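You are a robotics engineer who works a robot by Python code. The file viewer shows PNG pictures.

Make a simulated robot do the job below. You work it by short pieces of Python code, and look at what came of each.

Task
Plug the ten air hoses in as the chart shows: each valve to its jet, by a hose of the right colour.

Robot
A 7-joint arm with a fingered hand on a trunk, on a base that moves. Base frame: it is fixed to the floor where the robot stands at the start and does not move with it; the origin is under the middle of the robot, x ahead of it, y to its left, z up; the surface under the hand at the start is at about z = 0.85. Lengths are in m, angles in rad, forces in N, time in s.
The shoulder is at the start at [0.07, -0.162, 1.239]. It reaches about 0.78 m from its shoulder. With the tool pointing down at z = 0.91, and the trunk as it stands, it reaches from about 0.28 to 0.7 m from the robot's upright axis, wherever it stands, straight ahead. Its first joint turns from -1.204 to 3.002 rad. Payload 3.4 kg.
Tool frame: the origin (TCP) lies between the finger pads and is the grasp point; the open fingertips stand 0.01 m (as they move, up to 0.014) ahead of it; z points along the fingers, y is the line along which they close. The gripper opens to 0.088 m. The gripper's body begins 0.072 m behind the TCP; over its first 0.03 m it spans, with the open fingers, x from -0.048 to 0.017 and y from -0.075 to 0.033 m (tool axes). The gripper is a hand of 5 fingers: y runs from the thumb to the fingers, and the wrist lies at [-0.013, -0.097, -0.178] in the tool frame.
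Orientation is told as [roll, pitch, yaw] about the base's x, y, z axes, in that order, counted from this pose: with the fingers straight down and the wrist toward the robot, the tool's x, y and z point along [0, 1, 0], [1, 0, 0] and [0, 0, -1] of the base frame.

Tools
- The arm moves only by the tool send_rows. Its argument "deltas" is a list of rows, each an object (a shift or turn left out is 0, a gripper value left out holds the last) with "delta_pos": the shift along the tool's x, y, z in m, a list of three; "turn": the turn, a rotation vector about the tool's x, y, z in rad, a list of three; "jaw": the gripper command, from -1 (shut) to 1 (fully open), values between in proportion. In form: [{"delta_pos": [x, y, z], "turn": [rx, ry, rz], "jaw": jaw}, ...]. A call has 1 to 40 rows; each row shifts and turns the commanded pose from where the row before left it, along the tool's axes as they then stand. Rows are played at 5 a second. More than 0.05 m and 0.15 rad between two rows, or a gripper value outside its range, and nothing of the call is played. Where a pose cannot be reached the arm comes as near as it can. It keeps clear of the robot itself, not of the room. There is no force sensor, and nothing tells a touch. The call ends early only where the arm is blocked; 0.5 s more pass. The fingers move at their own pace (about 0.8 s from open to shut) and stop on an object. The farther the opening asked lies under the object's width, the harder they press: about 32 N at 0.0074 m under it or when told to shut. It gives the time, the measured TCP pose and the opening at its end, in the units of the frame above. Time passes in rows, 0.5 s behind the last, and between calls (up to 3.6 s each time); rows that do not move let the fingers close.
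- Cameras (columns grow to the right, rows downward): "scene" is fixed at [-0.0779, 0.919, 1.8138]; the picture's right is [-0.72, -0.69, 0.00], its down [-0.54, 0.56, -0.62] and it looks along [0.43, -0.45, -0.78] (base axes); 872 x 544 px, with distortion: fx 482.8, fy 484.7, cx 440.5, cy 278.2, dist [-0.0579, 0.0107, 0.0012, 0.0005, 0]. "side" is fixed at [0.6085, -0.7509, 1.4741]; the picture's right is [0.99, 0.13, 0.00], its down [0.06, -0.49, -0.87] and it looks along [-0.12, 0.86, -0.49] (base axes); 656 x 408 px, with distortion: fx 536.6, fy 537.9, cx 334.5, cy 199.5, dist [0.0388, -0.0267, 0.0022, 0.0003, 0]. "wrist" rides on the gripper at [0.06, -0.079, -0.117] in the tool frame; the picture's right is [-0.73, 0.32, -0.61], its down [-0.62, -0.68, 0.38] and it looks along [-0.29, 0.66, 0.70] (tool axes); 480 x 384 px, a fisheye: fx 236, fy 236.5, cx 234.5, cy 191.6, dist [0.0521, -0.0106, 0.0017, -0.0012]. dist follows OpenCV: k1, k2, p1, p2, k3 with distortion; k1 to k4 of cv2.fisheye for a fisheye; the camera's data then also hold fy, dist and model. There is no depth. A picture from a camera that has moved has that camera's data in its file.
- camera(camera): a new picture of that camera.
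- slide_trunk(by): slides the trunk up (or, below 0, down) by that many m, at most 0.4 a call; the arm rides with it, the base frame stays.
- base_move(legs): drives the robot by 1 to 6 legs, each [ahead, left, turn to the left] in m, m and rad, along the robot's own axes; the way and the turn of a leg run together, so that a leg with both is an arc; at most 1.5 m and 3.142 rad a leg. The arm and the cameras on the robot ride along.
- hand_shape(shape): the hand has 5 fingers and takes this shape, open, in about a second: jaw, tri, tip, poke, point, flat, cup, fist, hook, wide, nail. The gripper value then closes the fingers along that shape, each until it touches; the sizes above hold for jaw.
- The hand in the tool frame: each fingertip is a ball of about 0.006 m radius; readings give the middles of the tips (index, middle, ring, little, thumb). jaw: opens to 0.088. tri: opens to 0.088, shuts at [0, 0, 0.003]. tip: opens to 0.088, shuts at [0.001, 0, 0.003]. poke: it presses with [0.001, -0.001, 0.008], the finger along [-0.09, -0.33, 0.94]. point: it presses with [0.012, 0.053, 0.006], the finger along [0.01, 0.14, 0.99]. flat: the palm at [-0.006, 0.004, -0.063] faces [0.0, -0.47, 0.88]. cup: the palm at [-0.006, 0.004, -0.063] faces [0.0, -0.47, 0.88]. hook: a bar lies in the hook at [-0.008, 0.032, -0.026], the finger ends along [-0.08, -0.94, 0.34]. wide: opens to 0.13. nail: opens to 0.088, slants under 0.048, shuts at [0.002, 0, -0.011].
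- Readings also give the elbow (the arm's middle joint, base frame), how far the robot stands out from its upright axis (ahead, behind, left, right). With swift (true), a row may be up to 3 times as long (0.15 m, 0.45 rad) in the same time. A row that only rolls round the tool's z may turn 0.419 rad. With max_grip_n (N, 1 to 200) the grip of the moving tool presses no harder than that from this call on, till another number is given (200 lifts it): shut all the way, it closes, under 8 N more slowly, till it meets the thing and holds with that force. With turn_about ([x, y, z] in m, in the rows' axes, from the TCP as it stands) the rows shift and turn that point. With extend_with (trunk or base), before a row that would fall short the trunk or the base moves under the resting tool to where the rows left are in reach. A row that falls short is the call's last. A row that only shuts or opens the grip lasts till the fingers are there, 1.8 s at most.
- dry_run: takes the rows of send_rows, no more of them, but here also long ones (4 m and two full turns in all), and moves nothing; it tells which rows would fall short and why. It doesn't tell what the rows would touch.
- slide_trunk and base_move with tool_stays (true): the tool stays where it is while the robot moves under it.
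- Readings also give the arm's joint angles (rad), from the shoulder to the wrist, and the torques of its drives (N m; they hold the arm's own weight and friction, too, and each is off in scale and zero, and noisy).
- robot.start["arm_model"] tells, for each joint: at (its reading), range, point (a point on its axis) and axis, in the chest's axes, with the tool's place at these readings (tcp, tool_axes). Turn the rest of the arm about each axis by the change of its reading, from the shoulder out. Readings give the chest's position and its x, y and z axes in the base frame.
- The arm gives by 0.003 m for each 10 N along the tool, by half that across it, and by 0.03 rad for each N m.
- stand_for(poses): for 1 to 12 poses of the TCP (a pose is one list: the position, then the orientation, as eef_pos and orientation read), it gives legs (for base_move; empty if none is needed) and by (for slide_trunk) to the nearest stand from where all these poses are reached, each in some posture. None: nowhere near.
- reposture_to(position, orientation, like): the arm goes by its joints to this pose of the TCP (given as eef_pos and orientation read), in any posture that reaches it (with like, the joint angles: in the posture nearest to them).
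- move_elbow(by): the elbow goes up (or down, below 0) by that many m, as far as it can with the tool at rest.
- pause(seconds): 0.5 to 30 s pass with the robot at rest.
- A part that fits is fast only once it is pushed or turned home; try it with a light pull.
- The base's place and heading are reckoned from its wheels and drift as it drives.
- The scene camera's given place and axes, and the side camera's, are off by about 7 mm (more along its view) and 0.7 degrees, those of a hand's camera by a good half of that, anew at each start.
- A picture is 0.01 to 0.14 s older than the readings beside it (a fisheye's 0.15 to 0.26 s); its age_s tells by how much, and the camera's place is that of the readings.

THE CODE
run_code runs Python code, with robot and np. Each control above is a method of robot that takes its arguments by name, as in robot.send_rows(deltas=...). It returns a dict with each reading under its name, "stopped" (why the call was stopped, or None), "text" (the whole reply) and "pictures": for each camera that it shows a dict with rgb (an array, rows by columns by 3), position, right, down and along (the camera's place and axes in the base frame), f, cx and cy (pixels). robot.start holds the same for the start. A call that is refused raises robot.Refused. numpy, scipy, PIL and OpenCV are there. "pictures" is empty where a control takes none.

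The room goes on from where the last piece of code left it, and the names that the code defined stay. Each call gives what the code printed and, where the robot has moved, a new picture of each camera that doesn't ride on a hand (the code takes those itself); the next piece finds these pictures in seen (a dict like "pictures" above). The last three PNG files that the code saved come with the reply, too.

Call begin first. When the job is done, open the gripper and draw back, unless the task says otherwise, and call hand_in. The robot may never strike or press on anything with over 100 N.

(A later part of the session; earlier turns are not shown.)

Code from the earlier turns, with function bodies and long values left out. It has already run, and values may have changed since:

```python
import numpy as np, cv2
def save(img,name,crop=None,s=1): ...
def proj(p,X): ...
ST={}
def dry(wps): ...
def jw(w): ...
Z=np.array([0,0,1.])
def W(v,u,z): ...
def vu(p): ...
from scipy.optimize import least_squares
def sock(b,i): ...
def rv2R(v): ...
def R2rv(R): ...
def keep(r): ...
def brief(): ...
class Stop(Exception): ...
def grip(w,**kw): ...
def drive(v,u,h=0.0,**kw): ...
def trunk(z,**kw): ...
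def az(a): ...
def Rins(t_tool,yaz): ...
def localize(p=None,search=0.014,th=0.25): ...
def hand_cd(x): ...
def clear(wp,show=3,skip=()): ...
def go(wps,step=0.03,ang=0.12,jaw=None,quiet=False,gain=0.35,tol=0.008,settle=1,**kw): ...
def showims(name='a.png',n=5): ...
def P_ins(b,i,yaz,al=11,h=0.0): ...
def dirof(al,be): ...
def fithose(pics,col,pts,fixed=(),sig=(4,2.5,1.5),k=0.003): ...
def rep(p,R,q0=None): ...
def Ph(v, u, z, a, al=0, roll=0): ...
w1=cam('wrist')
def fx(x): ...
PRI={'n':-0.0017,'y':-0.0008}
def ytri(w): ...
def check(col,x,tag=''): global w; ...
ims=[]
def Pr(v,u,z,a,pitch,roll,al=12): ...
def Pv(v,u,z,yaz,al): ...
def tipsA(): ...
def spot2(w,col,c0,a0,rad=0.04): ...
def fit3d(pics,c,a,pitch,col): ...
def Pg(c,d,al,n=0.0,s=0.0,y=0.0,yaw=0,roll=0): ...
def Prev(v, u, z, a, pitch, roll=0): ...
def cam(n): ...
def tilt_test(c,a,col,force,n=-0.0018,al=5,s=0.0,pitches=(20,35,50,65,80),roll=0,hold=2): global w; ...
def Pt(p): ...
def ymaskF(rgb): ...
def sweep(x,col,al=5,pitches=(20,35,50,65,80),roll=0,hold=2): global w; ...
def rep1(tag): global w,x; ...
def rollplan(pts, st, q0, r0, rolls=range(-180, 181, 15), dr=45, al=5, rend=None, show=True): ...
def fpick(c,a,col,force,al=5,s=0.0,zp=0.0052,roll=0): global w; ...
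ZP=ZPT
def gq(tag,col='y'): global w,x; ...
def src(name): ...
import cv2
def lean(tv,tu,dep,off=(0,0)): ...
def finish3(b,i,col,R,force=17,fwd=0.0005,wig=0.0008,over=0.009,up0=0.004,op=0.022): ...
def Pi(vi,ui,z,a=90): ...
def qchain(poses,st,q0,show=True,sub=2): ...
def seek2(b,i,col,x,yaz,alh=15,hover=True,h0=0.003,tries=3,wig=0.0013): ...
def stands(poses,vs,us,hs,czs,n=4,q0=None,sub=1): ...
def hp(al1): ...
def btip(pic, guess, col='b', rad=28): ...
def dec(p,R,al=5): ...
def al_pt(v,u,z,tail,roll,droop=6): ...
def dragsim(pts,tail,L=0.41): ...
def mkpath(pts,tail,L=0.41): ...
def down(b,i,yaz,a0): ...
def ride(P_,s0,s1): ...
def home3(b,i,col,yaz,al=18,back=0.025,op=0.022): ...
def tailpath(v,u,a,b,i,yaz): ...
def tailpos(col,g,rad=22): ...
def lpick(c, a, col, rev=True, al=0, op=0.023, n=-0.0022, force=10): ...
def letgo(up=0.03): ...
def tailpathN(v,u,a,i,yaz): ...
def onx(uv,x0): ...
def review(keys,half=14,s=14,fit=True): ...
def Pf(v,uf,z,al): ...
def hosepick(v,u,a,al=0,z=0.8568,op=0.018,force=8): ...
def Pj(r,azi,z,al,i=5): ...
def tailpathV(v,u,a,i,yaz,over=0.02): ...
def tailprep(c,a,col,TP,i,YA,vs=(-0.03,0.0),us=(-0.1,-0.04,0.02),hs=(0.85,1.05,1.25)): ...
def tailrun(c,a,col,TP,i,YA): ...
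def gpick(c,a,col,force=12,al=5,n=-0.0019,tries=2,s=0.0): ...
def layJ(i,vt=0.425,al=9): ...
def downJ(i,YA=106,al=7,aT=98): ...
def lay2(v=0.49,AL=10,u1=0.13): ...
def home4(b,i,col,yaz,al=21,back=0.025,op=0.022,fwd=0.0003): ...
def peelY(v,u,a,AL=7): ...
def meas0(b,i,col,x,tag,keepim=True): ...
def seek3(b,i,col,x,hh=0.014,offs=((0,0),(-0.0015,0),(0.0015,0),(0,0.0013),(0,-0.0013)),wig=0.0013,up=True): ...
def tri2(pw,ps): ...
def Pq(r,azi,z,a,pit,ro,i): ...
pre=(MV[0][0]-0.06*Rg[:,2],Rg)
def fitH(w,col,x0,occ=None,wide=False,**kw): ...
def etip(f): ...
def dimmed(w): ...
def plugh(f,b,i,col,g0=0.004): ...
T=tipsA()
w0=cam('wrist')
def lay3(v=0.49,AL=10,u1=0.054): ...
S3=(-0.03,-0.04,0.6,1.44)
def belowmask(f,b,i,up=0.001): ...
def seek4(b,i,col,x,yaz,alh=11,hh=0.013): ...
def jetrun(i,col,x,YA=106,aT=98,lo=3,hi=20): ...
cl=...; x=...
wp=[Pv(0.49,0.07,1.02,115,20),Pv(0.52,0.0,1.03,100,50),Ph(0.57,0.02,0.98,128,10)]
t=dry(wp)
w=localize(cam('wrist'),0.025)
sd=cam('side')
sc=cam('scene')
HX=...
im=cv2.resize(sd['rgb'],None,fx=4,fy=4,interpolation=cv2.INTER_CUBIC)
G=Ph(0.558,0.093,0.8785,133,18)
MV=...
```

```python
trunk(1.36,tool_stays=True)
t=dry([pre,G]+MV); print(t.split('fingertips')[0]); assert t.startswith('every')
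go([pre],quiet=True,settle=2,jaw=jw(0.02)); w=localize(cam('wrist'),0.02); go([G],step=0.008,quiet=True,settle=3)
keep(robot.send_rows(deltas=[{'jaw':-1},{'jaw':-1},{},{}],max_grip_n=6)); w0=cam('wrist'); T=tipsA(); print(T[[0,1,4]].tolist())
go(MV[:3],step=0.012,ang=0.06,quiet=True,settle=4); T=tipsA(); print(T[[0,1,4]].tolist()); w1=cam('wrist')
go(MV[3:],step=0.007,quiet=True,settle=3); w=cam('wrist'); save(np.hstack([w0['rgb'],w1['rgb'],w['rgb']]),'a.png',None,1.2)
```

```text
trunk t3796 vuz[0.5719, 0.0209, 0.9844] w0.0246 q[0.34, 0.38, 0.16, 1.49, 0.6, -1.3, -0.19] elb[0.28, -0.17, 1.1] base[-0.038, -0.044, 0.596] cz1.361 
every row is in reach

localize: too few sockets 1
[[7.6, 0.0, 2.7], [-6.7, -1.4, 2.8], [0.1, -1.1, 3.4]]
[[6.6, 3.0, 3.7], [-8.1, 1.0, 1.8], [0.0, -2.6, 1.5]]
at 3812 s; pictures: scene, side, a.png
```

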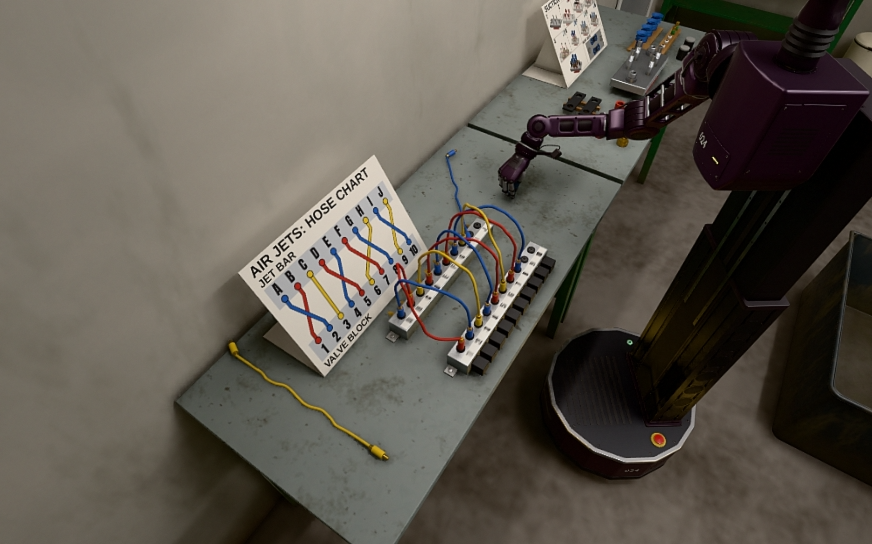

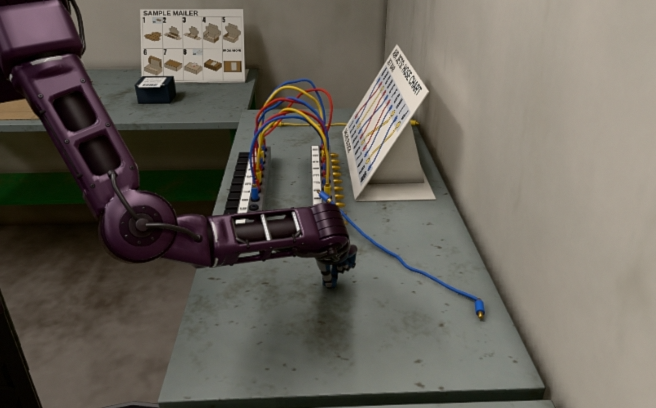

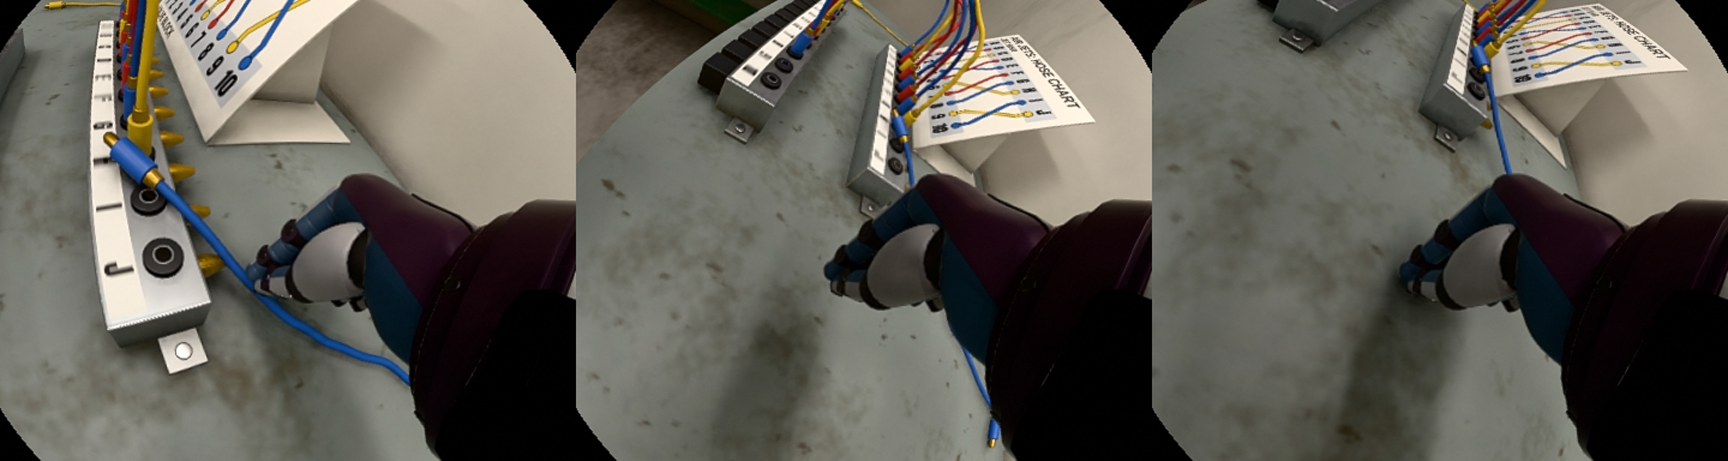

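```python
grip(0.022); w_a=cam('wrist')
go([Ph(0.50,-0.06,0.92,160,0),Ph(0.575,0.04,0.94,133,15)],step=0.02,quiet=True,settle=3); w=cam('wrist'); sd=cam('side')
HX,P=fithose([w,w_a,sd],'b',[tuple(q) for q in vu(HX[[0,4,8,12,16]])],sig=(8,4,2,1.5)); print(vu(HX[::4]).round(4))
k=np.argmin(abs(vu(HX)[:,1]-0.088)); hv,hu,hz=vu(HX[k]); d=vu(HX[k-3]-HX[k+3]); ha=np.degrees(np.arctan2(d[1],d[0])); el=np.degrees(np.arcsin(d[2]/np.linalg.norm(d))); print(hv,hu,hz,ha,el)
G=Ph(hv,hu,hz,ha,el); G=(G[0]+0.0045*G[1][:,2],G[1]); pre=(G[0]-0.035*G[1][:,2],G[1]); cl=clear([pre,G],3); assert cl>0.003
go([pre],quiet=True,settle=1); go([G],step=0.008,quiet=True,settle=3); w1=cam('wrist')
keep(robot.send_rows(deltas=[{'jaw':-1},{'jaw':-1},{},{}],max_grip_n=6)); w0=cam('wrist'); T=tipsA(); print(T[[0,1,4]].tolist())
save(np.hstack([w1['rgb'],w0['rgb']]),'a.png',None,1.6)
```

```text
[[0.5183 0.1458 0.8962]
 [0.5273 0.135  0.8908]
 [0.536  0.1242 0.8856]
 [0.5445 0.1133 0.8806]
 [0.5531 0.1018 0.876 ]
 [0.5621 0.0894 0.8722]
 [0.571  0.0767 0.87  ]
 [0.579  0.0646 0.8702]
 [0.5865 0.0528 0.8718]]
0.5620871356438527 0.08937762346984446 0.8721785957910904 125.56848196436741 11.337083335741251
clear [('jet', 18, 'thip', '3/3'), ('table', 25, 'thip', '3/3'), ('noz', 33, 'thip', '3/3')]
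[[7.8, 3.3, 3.7], [-6.8, 3.5, 5.1], [0.1, -11.3, 5.0]]
at 3823 s; pictures: scene, side, a.png
```

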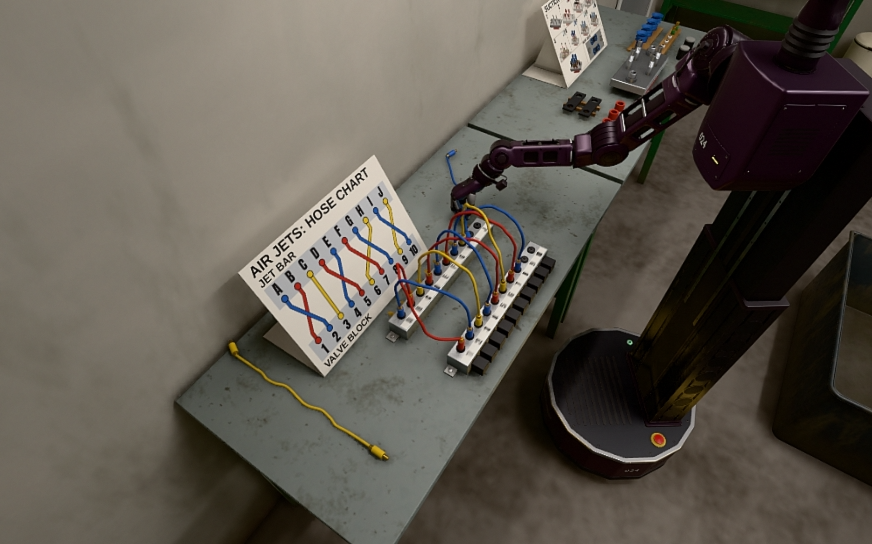

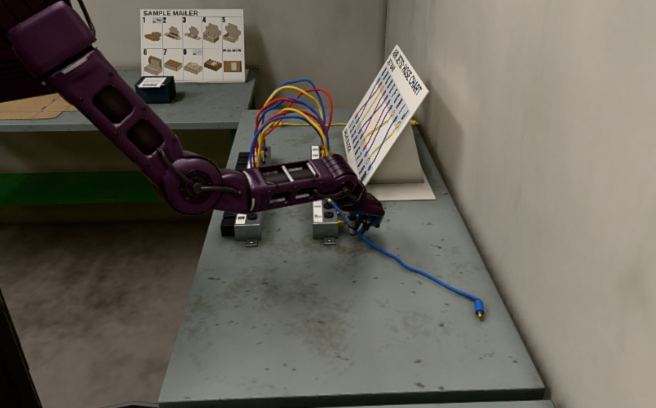

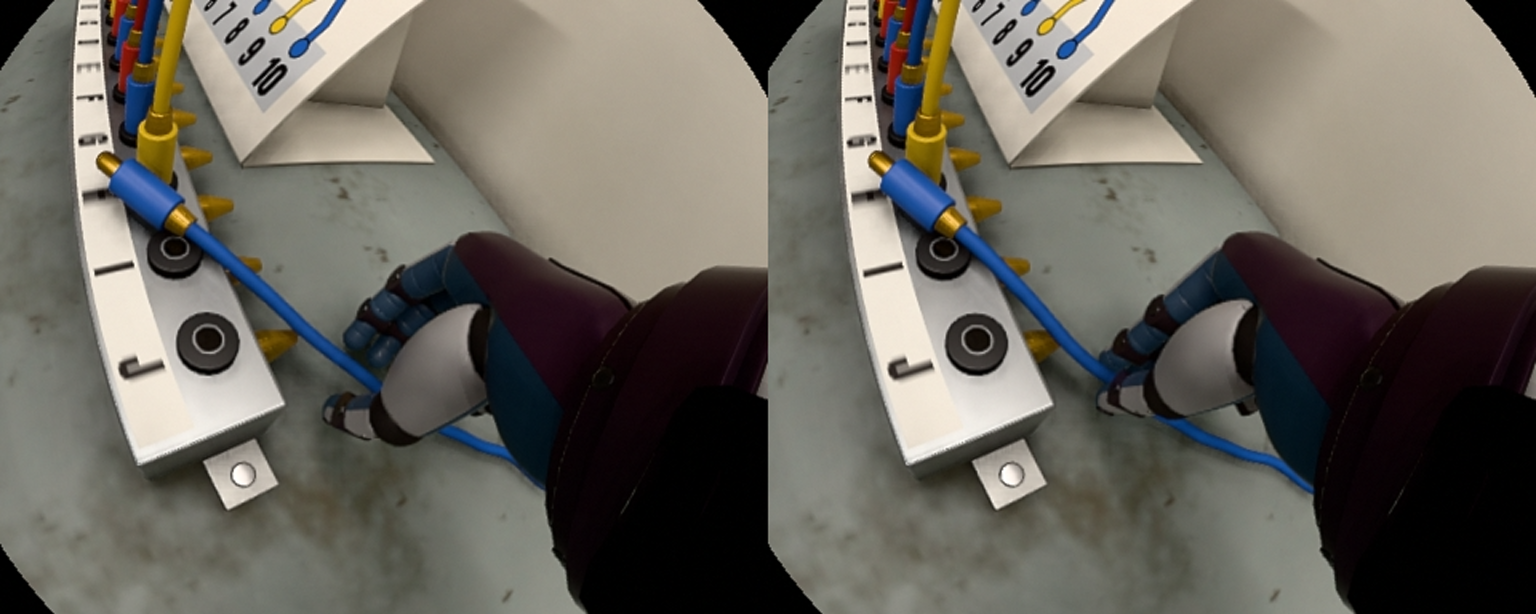

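```python
MV=[Ph(0.57,0.07,0.915,128,12),Ph(0.56,-0.005,0.945,136,8),Ph(0.445,-0.06,0.935,166,4),Ph(0.465,-0.066,0.905,166,2),Ph(0.483,-0.071,0.883,166,0),Ph(0.50,-0.075,0.861,166,0)]
go(MV[:3],step=0.012,ang=0.06,quiet=True,settle=4); T=tipsA(); print(T[[0,1,4]].tolist()); w1=cam('wrist')
if T[1][1]-T[4][1]>10: go(MV[3:],step=0.007,quiet=True,settle=3)
w=cam('wrist'); save(np.hstack([w1['rgb'],w['rgb']]),'a.png',None,1.5)
```

```text
[[7.8, 3.3, 3.7], [-7.7, 4.4, 4.6], [0.1, -11.3, 5.0]]
at 3834 s; pictures: scene, side, a.png
```

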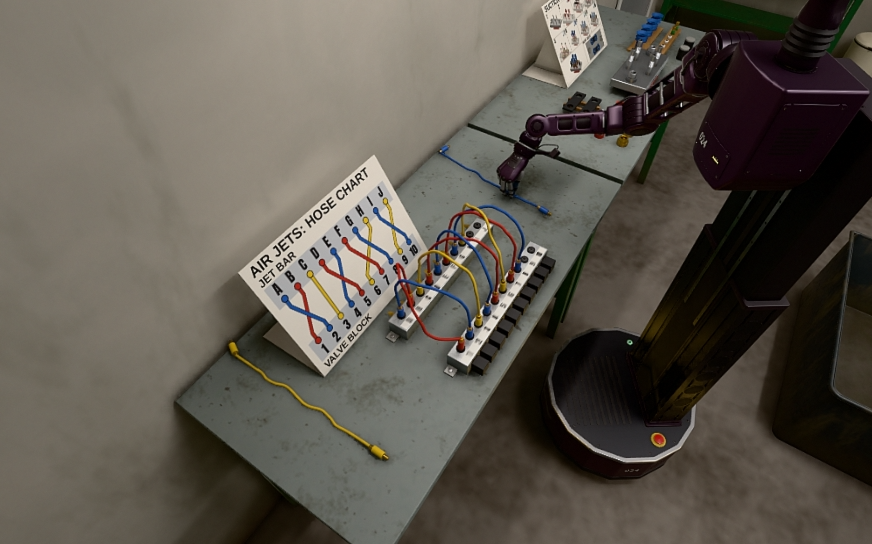

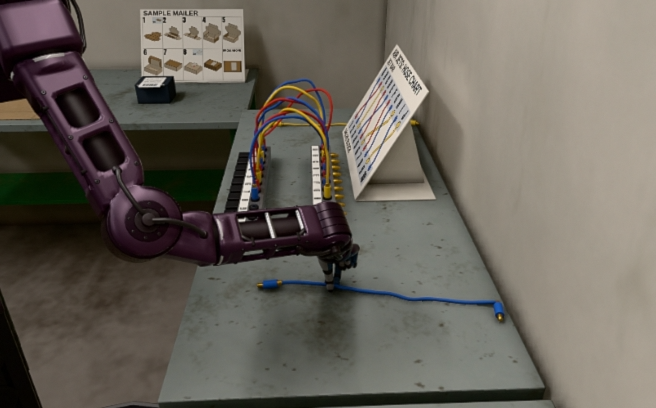

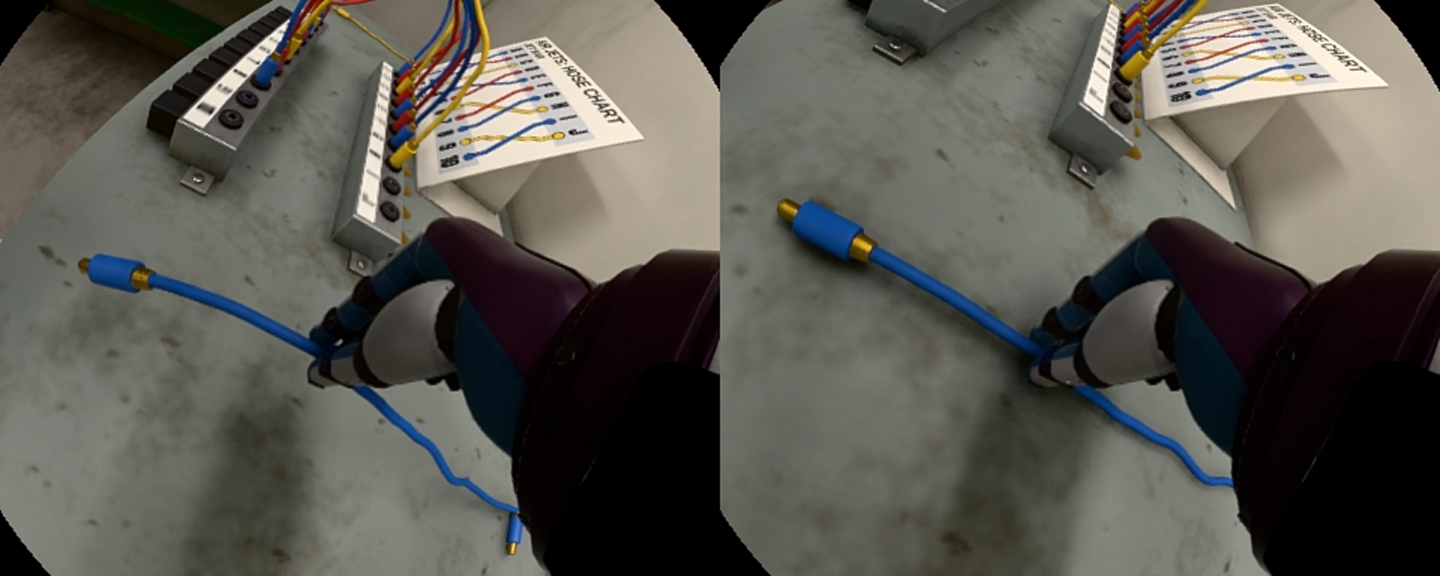

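```python
keep(robot.send_rows(deltas=[{'jaw':jw(v_)} for v_ in (0.006,0.012,0.02,0.03,0.04,0.05)]+[{}],max_grip_n=12))
R=ST['R']; go([(ST['p']+0.004*R[:,1]+0.012*Z,R),Ph(0.47,-0.068,0.93,170,5),Ph(0.42,-0.065,0.97,172,5)],step=0.012,quiet=True,settle=3)
trunk(1.44,tool_stays=True); drive(-0.09,-0.22,0.58,tool_stays=True)
rep(*Ph(0.41,-0.065,0.99,175,5),q0=[0.9,0.4,-1.9,0.9,-0.2,0.2,1.6])
go([Ph(0.405,-0.065,0.93,175,5)],quiet=True,settle=3,jaw=jw(0.027))
w=localize(cam('wrist'),0.025); c,d,a,e=spot2(w,'b',W(0.385,-0.062,ZP),178,0.04); v,u,_=vu(c)
def tailxy(col):
    sd=cam('side'); im=sd['rgb'].astype(int)
    m=(im[...,2]-im[...,0]>55)&(im[...,2]>70) if col=='b' else (im[...,0]-im[...,2]>70)&(im[...,1]-im[...,2]>55)
    m[:245]=False; m[:,:150]=False; m[:,560:]=False; r,c_=np.nonzero(m)
    if len(r)<20: return None
    k=r>=r.max()-6; uv=np.array([c_[k].mean(),r[k].mean()])
    s=least_squares(lambda q:proj(sd,W(q[0],q[1],ZP)[None])[0]-uv,[0.5,-0.1]); return s.x
print('lowest blue',tailxy('b'))
AL=8
pk=[Ph(v,u,ZP,a,5),Pr(v+0.01,u-0.002,0.93,174,-14,0,AL),Pr(v+0.03,u-0.012,1.03,173,-33,20,AL),Pr(v+0.06,u-0.04,1.13,174,-50,45,AL),Pr(0.48,-0.16,1.22,182,-67,85,AL),Pr(0.47,-0.22,1.28,182,-79,100,AL),Pr(0.43,-0.275,1.312,170,-86,92,AL)]
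def lay4(AL=8,u1=0.06,v=0.42):
    return [Pr(v,-0.26,1.296,115,-85,40,AL),Pr(v,-0.20,1.288,100,-84,27,AL),Pr(v,u1-0.195,1.279,90,-80,20,AL),Pr(v+0.005,u1-0.14,1.264,84,-75,18,AL),Pr(v+0.025,u1-0.068,1.232,80,-68,24,AL),Pr(v+0.04,u1,1.197,80,-58,38,AL)]
LI=lay4()
t=dry([Ph(*vu(c),a,5)]+pk[1:]+LI); print(t.split('fingertips')[0]); save(w['rgb'],'a.png',None,1.5)
```

```text
trunk t3843 vuz[0.4193, -0.0653, 0.9717] w0.0481 q[-0.16, 0.73, -0.05, 1.64, 1.27, -1.05, -0.91] elb[0.22, -0.31, 1.21] base[-0.038, -0.044, 0.596] cz1.438 
drive t3848 vuz[0.418, -0.0606, 0.9714] w0.0481 q[0.39, 0.4, -0.36, 1.26, 0.99, -1.09, -0.76] elb[0.23, -0.33, 1.18] base[-0.086, -0.218, 0.583] cz1.440 
like [ 1.29  0.71 -2.14  1.35 -0.83  0.23  2.26] 0.42
repost t3851 vuz[0.4109, -0.0639, 0.992] w0.0494 q[1.32, 0.7, -2.2, 1.36, -0.75, 0.21, 2.21] elb[0.36, -0.33, 1.36] base[-0.086, -0.218, 0.583] cz1.438 
localize: too few sockets 0
spot [ 0.3912 -0.0555  0.8578] 172.0 r0.08 1783
lowest blue [ 0.7825 -0.1521]
every row is in reach
at 3853 s; pictures: scene, side, a.png
```

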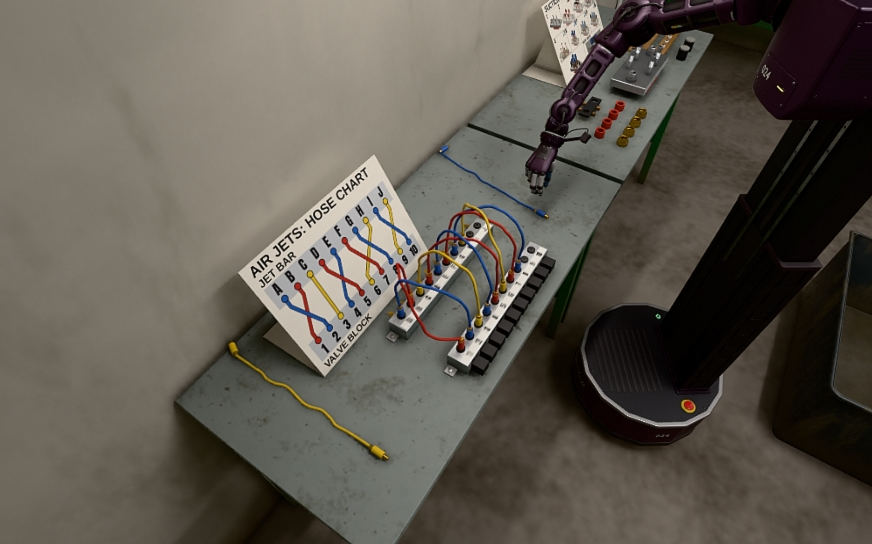

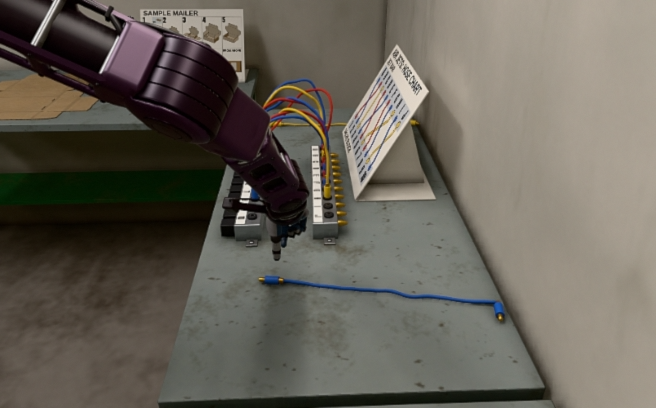

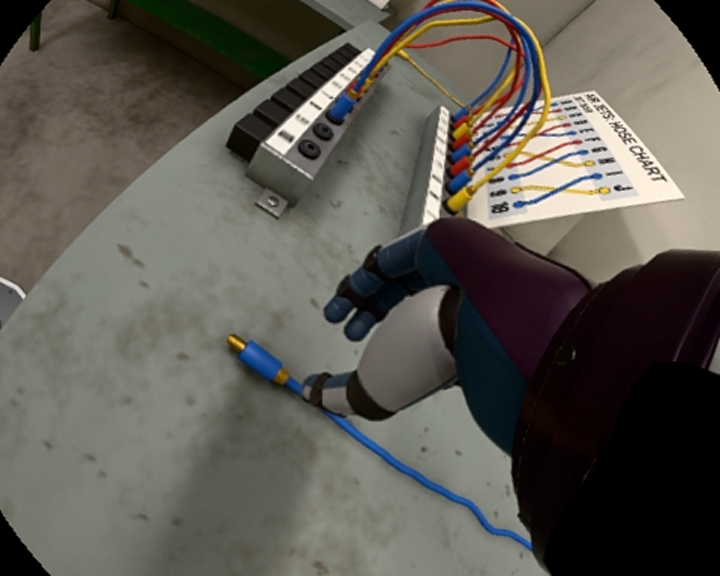

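```python
ims.clear(); fr=[]
try:
    x=gpick(c,a,'b',al=5,tries=3)
    PRI['y']=0.5*PRI['y']+0.5*(ytri(cam('wrist'))/1000+0.0004)
    go(pk[1:4],step=0.02,ang=0.09,quiet=True,settle=1); x=check('b',x,'p3')
    assert ST['he']<0.27 and x[3]>np.radians(-4)
    go(pk[4:],step=0.012,ang=0.09,quiet=True,settle=8); x=check('b',x,'p6')
    assert ST['he']<0.27 and x[3]>np.radians(-2)
    for k,P in enumerate(LI):
        go([P],step=0.012,ang=0.06,quiet=True,settle=0,gain=0 if k<5 else 0.35)
        fr.append(cv2.resize(cam('side')['rgb'][200:400,200:380],None,fx=1.7,fy=1.7))
    x=check('b',x,'L5'); save(np.hstack(fr),'a.png'); print('tail',tailxy('b'))
finally: showims('b.png')
```

```text
plug [ 0.3927 -0.0554  0.8578] 172.7 res 0.073 moved [ 1.5  0.  -0. ]
   down [-0.6 -0.9 -0.2] [ 5.  -1.1] r0.07
   down [ 0.8 -2.  -0.6] [ 5. -1.] r0.07
   shut [ 0.9 -2.   0.9] [ 5.  -1.1] r0.12 tips y -0.4 0.0117
   lifted [ 0.5 -2.2  0.9] [ 6.5 -0.2] r0.12 ty -0.1 w 0.0106
   depth [ 1.3  2.4 -0.2] [[7.0, 10.3, 3.5], [-6.9, 11.3, 3.0], [0.5, -11.1, 1.2]]
   p3 [ 0.8 -2.9  0.7] [ 7.2 -0.6] r0.18 ty 0.2 w 0.0105
   p6 [ 0.5 -2.   0.7] [7.8 0.7] r0.12 ty 0.2 w 0.0113
   L5 [-0.2 -2.5  0.8] [ 8.4 -0.2] r0.14 ty -0.5 w 0.0106
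tail [ 0.3634 -0.1063]
at 3888 s; pictures: scene, side, a.png, b.png
```

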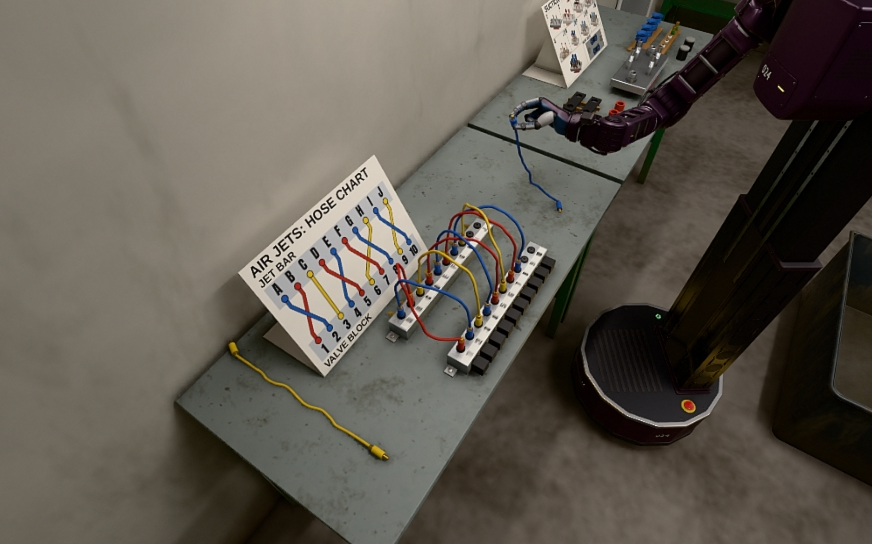

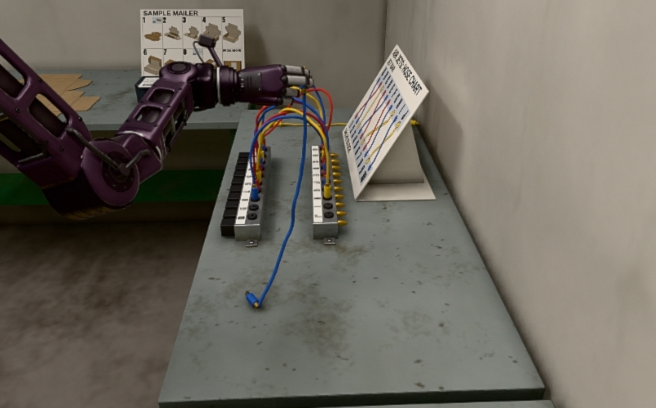

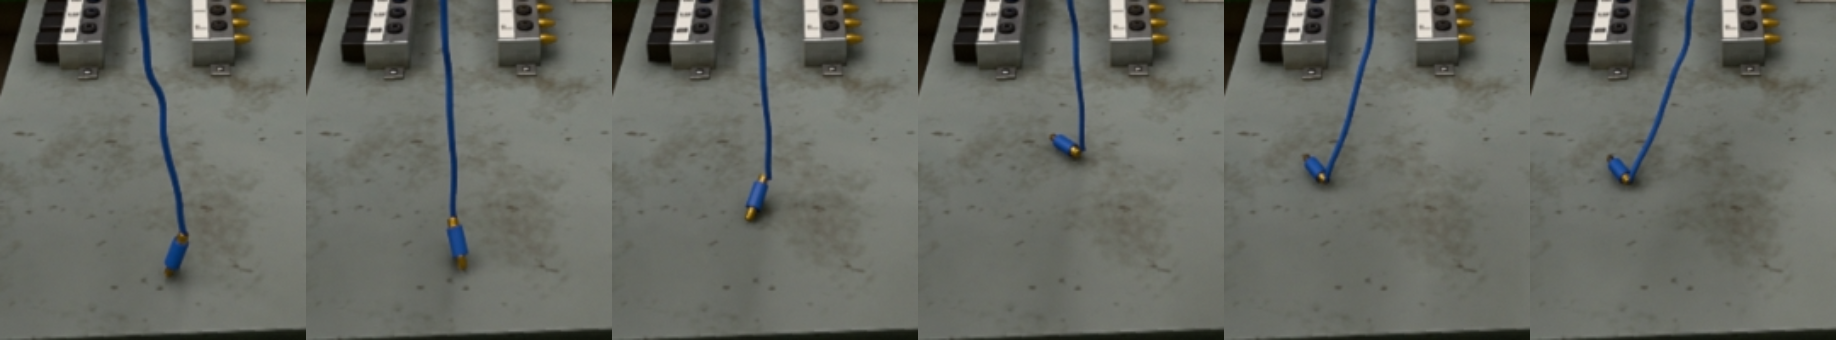

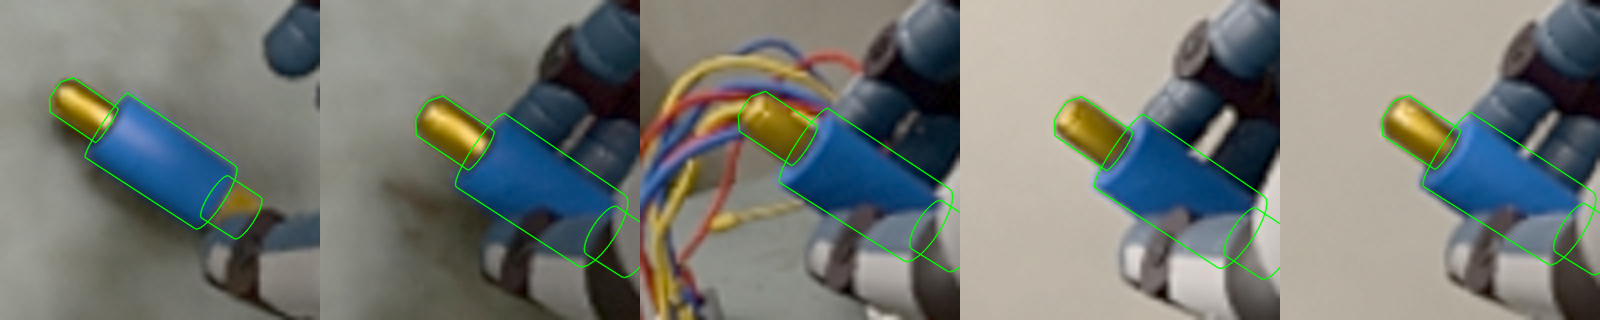

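```python
open('lib76.py','w').write('''
def jetrun(i,col,x,YA=104,aT=94):
    A=lambda: float(np.degrees(x[3])); s=vu(sock(1,i))
    B=downJ(i,YA,float(np.clip(A(),2,15)),aT)
    go(B[:3],step=0.016,ang=0.09,quiet=True,settle=1); x=check(col,x,'B2 t%.1f'%ST['r']['time_s'])
    tl=tailxy(col); ta=np.degrees(np.arctan2(tl[1]-s[1],tl[0]-s[0]))%360; print('   tail',tl.round(3),round(ta))
    if ST['he']>0.27 or A()<-7 or A()>28: return False,x
    if ta>262: YA=float(min(ta-180+22+max(0,4-A()),128)); aT=float(np.clip(ta-180,aT,112))
    ST['YA']=YA; B=downJ(i,YA,float(np.clip(A(),3,25)),aT)
    if clear([(ST['p'],ST['R'])]+B[3:],0)<0.003: print('no room'); return False,x
    go(B[3:],step=0.016,ang=0.1,quiet=True,settle=1); x=check(col,x,'B4 t%.1f YA %.0f'%(ST['r']['time_s'],YA))
    for k in range(4):
        if A()>=3 or A()<-7 or ST['he']>0.27: break
        go([Pv(s[0]-0.002,s[1]-0.02,0.975,YA+6,A()-5)],ang=0.1,quiet=True,settle=3); x=check(col,x,'lean t%.1f'%ST['r']['time_s'])
    if ST['he']>0.27 or A()<-2 or A()>34:
        go([downJ(i,YA,float(np.clip(A(),-5,30)),aT)[k] for k in (3,2)],step=0.016,ang=0.1,quiet=True,settle=1); return False,check(col,x,'back')
    return seek4(1,i,col,x,YA,alh=10)
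''')
exec(compile(open('lib76.py').read(),'/workdir/runs/start0/lib76.py','exec'))
ims.clear(); YA=104; aT=94
drive(*S3[:3],tool_stays=True); x=check('b',x,'S3')
full=downJ(8,YA,8,aT)+[P_ins(1,8,YA,10,0.03),P_ins(1,8,YA,10,-0.002)]
cl=clear([(ST['p'],ST['R'])]+full,4); t=dry(full); print(t.split('fingertips')[0]); assert cl>0.004 and t.startswith('every') and ST['he']<0.27
try:
    ok,x=jetrun(8,'b',x,YA,aT); print('result',ok)
finally: showims('b.png')
```

```text
drive t3892 vuz[0.452, 0.0543, 1.1952] w0.0101 q[-0.04, 0.56, -0.62, 2.22, 2.11, 1.35, -0.73] elb[0.21, -0.25, 1.17] base[-0.038, -0.043, 0.602] cz1.439 
   S3 [-0.1 -2.4  0.8] [8.5 0.3] r0.14 ty -0.5 w 0.0101
clear [('jsock', 6, 'thip', '36/36'), ('table', 7, 'cam', '36/36'), ('jet', 10, 'idip', '36/36'), ('plug1_7', 11, 'idip', '35/36')]
every row is in reach

   B2 t3896.6 [-0.6 -1.2  0.6] [2.6 1. ] r0.14 ty -0.2 w 0.0101
   tail [ 0.328 -0.133] 238
   B4 t3899.3 YA 104 [-0.8 -1.5  0.7] [8.6 0.7] r0.14 ty -0.2 w 0.0102
   high [-0.8 -1.5  0.7] [6.1 1.1] r0.18 ray 3.7 side 2.8 z 13.9 tilt [-4. -0.] 69 [2.2 3.9 0.1]
   high [-0.7 -1.4  0.7] [5.2 0.7] r0.18 ray 1.2 side 0.2 z 12.0 tilt [-5. -1.] 63 [ 0.9  0.9 -1. ]
   low [-0.5 -1.4  0.7] [4.8 0.4] r0.16 ray 0.1 side -0.4 z 3.3 tilt [-5. -1.] F [ 0.  1. -1.]
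   in [-1.9 -1.8  0.7] [5.4 0.6] r0.18 ray -0.1 side -0.2 z -2.3 tilt [-4. -1.] F [ 1. -1. -3.]
   in [-0.8 -1.7  0.6] [2.7 0.3] r0.19 ray -2.2 side -0.4 z -3.4 tilt [-7. -2.] F [ 0. -1. -3.]
   in [-1.5 -1.7  0.6] [5.3 0.1] r0.19 ray -0.3 side -0.1 z -4.6 tilt [-4. -1.] F [ 1. -0. -4.]
result True
at 3912 s; pictures: scene, side, b.png
```

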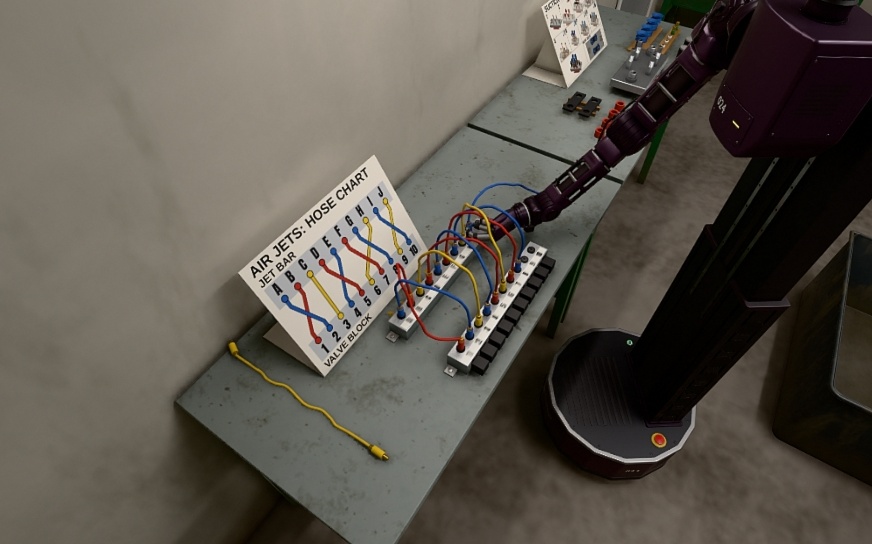

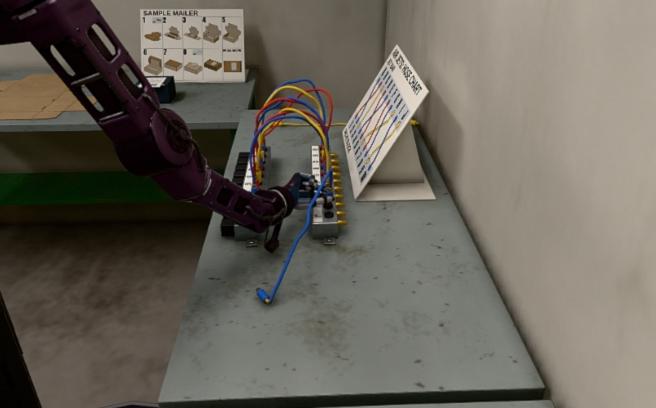

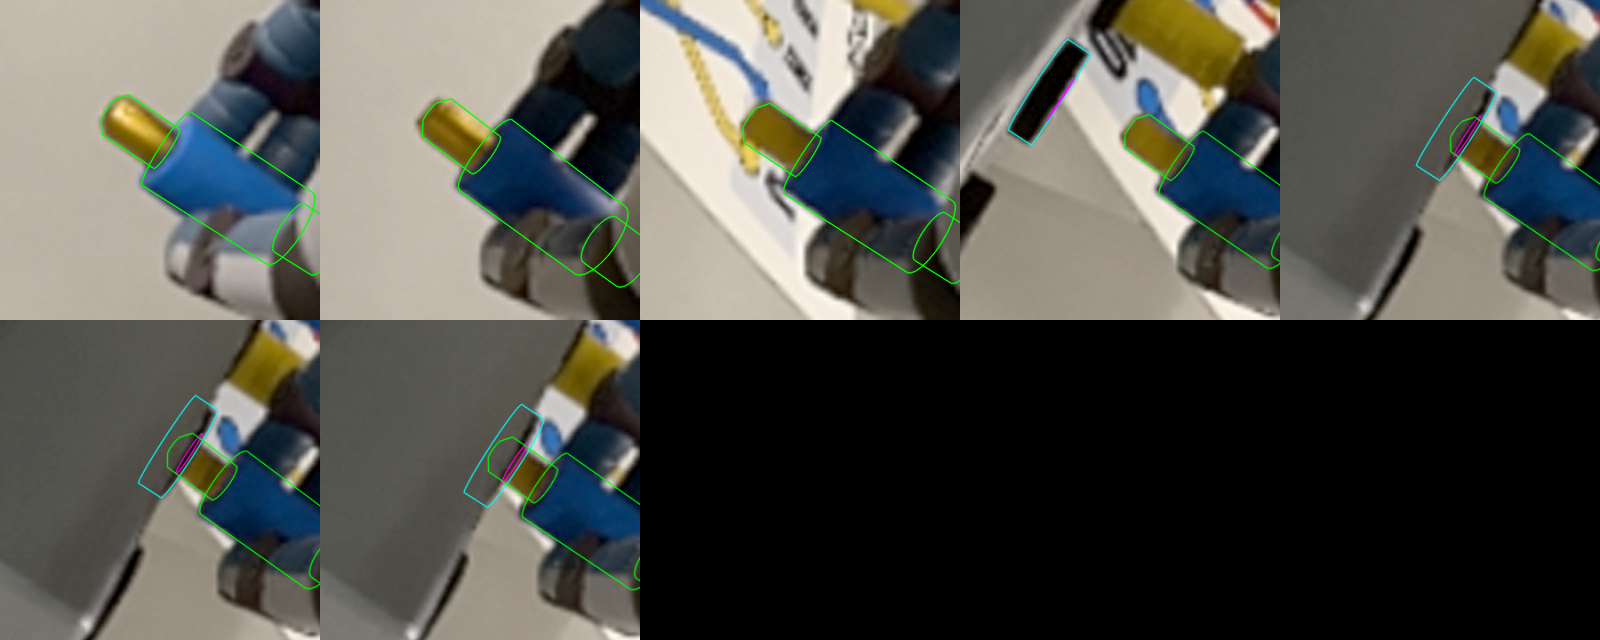

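```python
def upright(b,i,col,x,yaz,al=15):
    Ra=ST['R']; ch,dh=hand_cd(x); Kw=ST['p']+Ra@ch; tg=sock(b,i)+Z*(Kw[2]-sock(b,i)[2]); Rb=Rins(dirof(np.radians(al),0.7*x[4]),yaz); Rc=rv2R(0.5*R2rv(Rb@Ra.T))@Ra
    go([(Kw+0.5*(tg-Kw)-Rc@ch,Rc),(tg-0.0006*Z-Rb@ch,Rb)]+[(tg-0.001*Z+0.0009*az(t)-Rb@ch,Rb) for t in (200,320,80,200)]+[(tg-0.001*Z-Rb@ch,Rb)],step=0.003,ang=0.03,quiet=True,gain=0,settle=3)
    x=x.copy(); x[3]=0.5*(x[3]+np.radians(al)); x,e=meas0(b,i,col,x,'upright'); go([(ST['p']+0.0015*Z,Rb)],quiet=True,gain=0,settle=1); return e[2],x
ims.clear()
try:
    d,x=upright(1,8,'b',x,104)
    if d<-0.004: print(home4(1,8,'b',105))
finally: showims('b.png')
```

```text
upright [-1.7 -1.6  0.6] [12.9  0.8] r0.16 ray -0.6 side -0.9 z -4.6 tilt [-2.  0.] F [-0.  0. -6.]
   open t3918.0 gap 7.3 r0.19 brass 92 rel [1.1 0.9 4.4] F [-0. -1.  1.] [[7.2, 16.1, 2.8], [-0.1, -17.5, 2.1]] 73
   push lag 6.2 t3923.2 gap -0.1 r0.18 brass 0 rel [ 0.5 -1.8 -0.1] F [  1.  -3. -10.] [[6.9, 6.8, 3.3], [-0.7, -14.4, 1.8]] 67
   pull lag -1.3 t3924.9 gap 0.3 r0.18 brass 0 rel [ 3.6 -0.7  1.2] F [ 3. -2.  5.] [[5.8, 7.9, 4.0], [1.4, -14.4, 2.5]] 73
   free t3929.3 gap 0.2 r0.13 brass 0 rel [14.6 -0.  33.2] F [-2. -1.  0.] [[7.8, 16.8, 3.6], [0.5, -18.1, 1.7]] 52
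True
at 3929 s; pictures: scene, side, b.png
```

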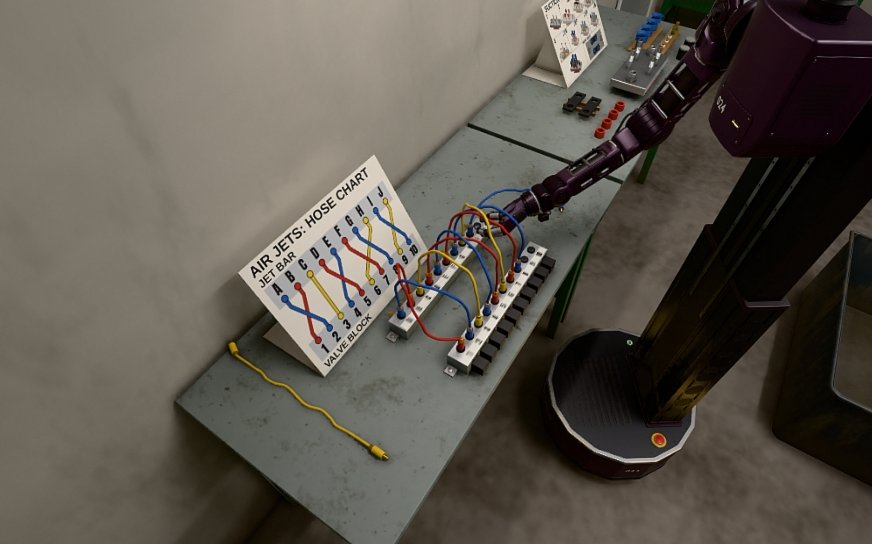

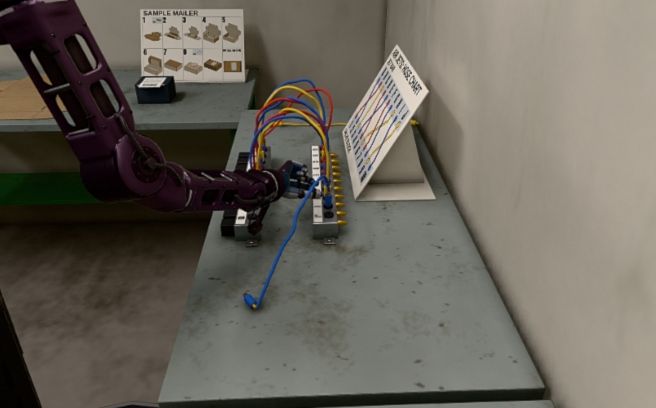

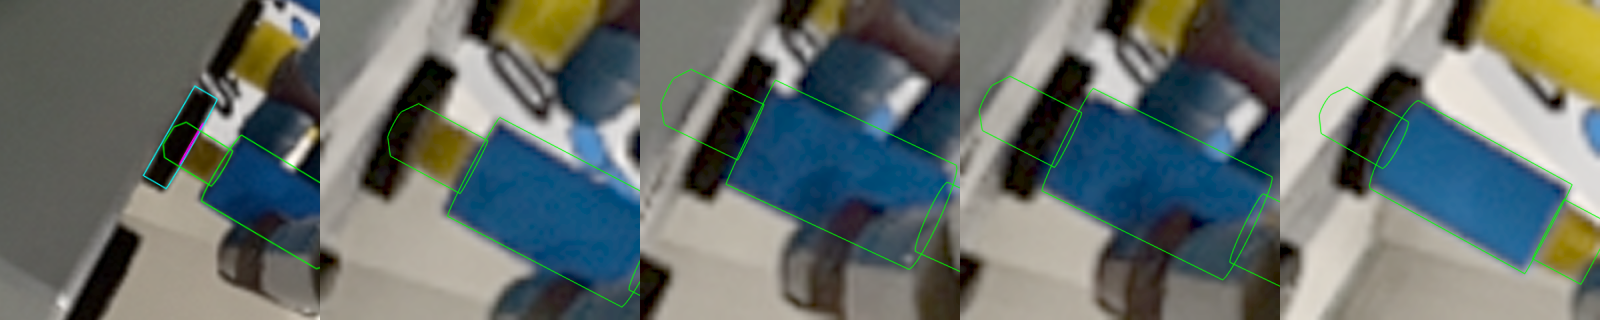

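```python
wp=[Pv(0.462,0.14,0.965,100,25),Pv(0.44,0.125,1.0,100,30),Pv(0.42,0.09,1.05,100,35),Pv(0.41,-0.02,1.08,95,50)]
clear([(ST['p'],ST['R'])]+wp,3); t=dry(wp); print(t.split('fingertips')[0])
if not t.startswith('every'): wp=wp[:3]
go(wp,step=0.012,ang=0.06,quiet=True,settle=3); print(brief())
w=cam('wrist'); sd=cam('side'); sc=cam('scene'); save(w['rgb'],'a.png',None,2)
save(np.hstack([cv2.resize(sd['rgb'][160:330,220:360],None,fx=4,fy=4,interpolation=cv2.INTER_CUBIC),cv2.resize(sc['rgb'][160:245,460:585],None,fx=8,fy=8,interpolation=cv2.INTER_CUBIC)]),'b.png')
```

```text
clear [('plug1_8', 38, 'mdip', '0/19'), ('plug1_7', 39, 'idip', '0/19'), ('jsock', 39, 'thip', '0/19')]
every row is in reach

t3935 vuz[0.406, -0.018, 1.0815] w0.0224 q[-0.42, 0.46, 0.15, 2.3, 0.64, -0.95, -1.12] elb[0.12, -0.3, 1.18] base[-0.036, -0.04, 0.602] cz1.440
at 3935 s; pictures: scene, side, a.png, b.png
```

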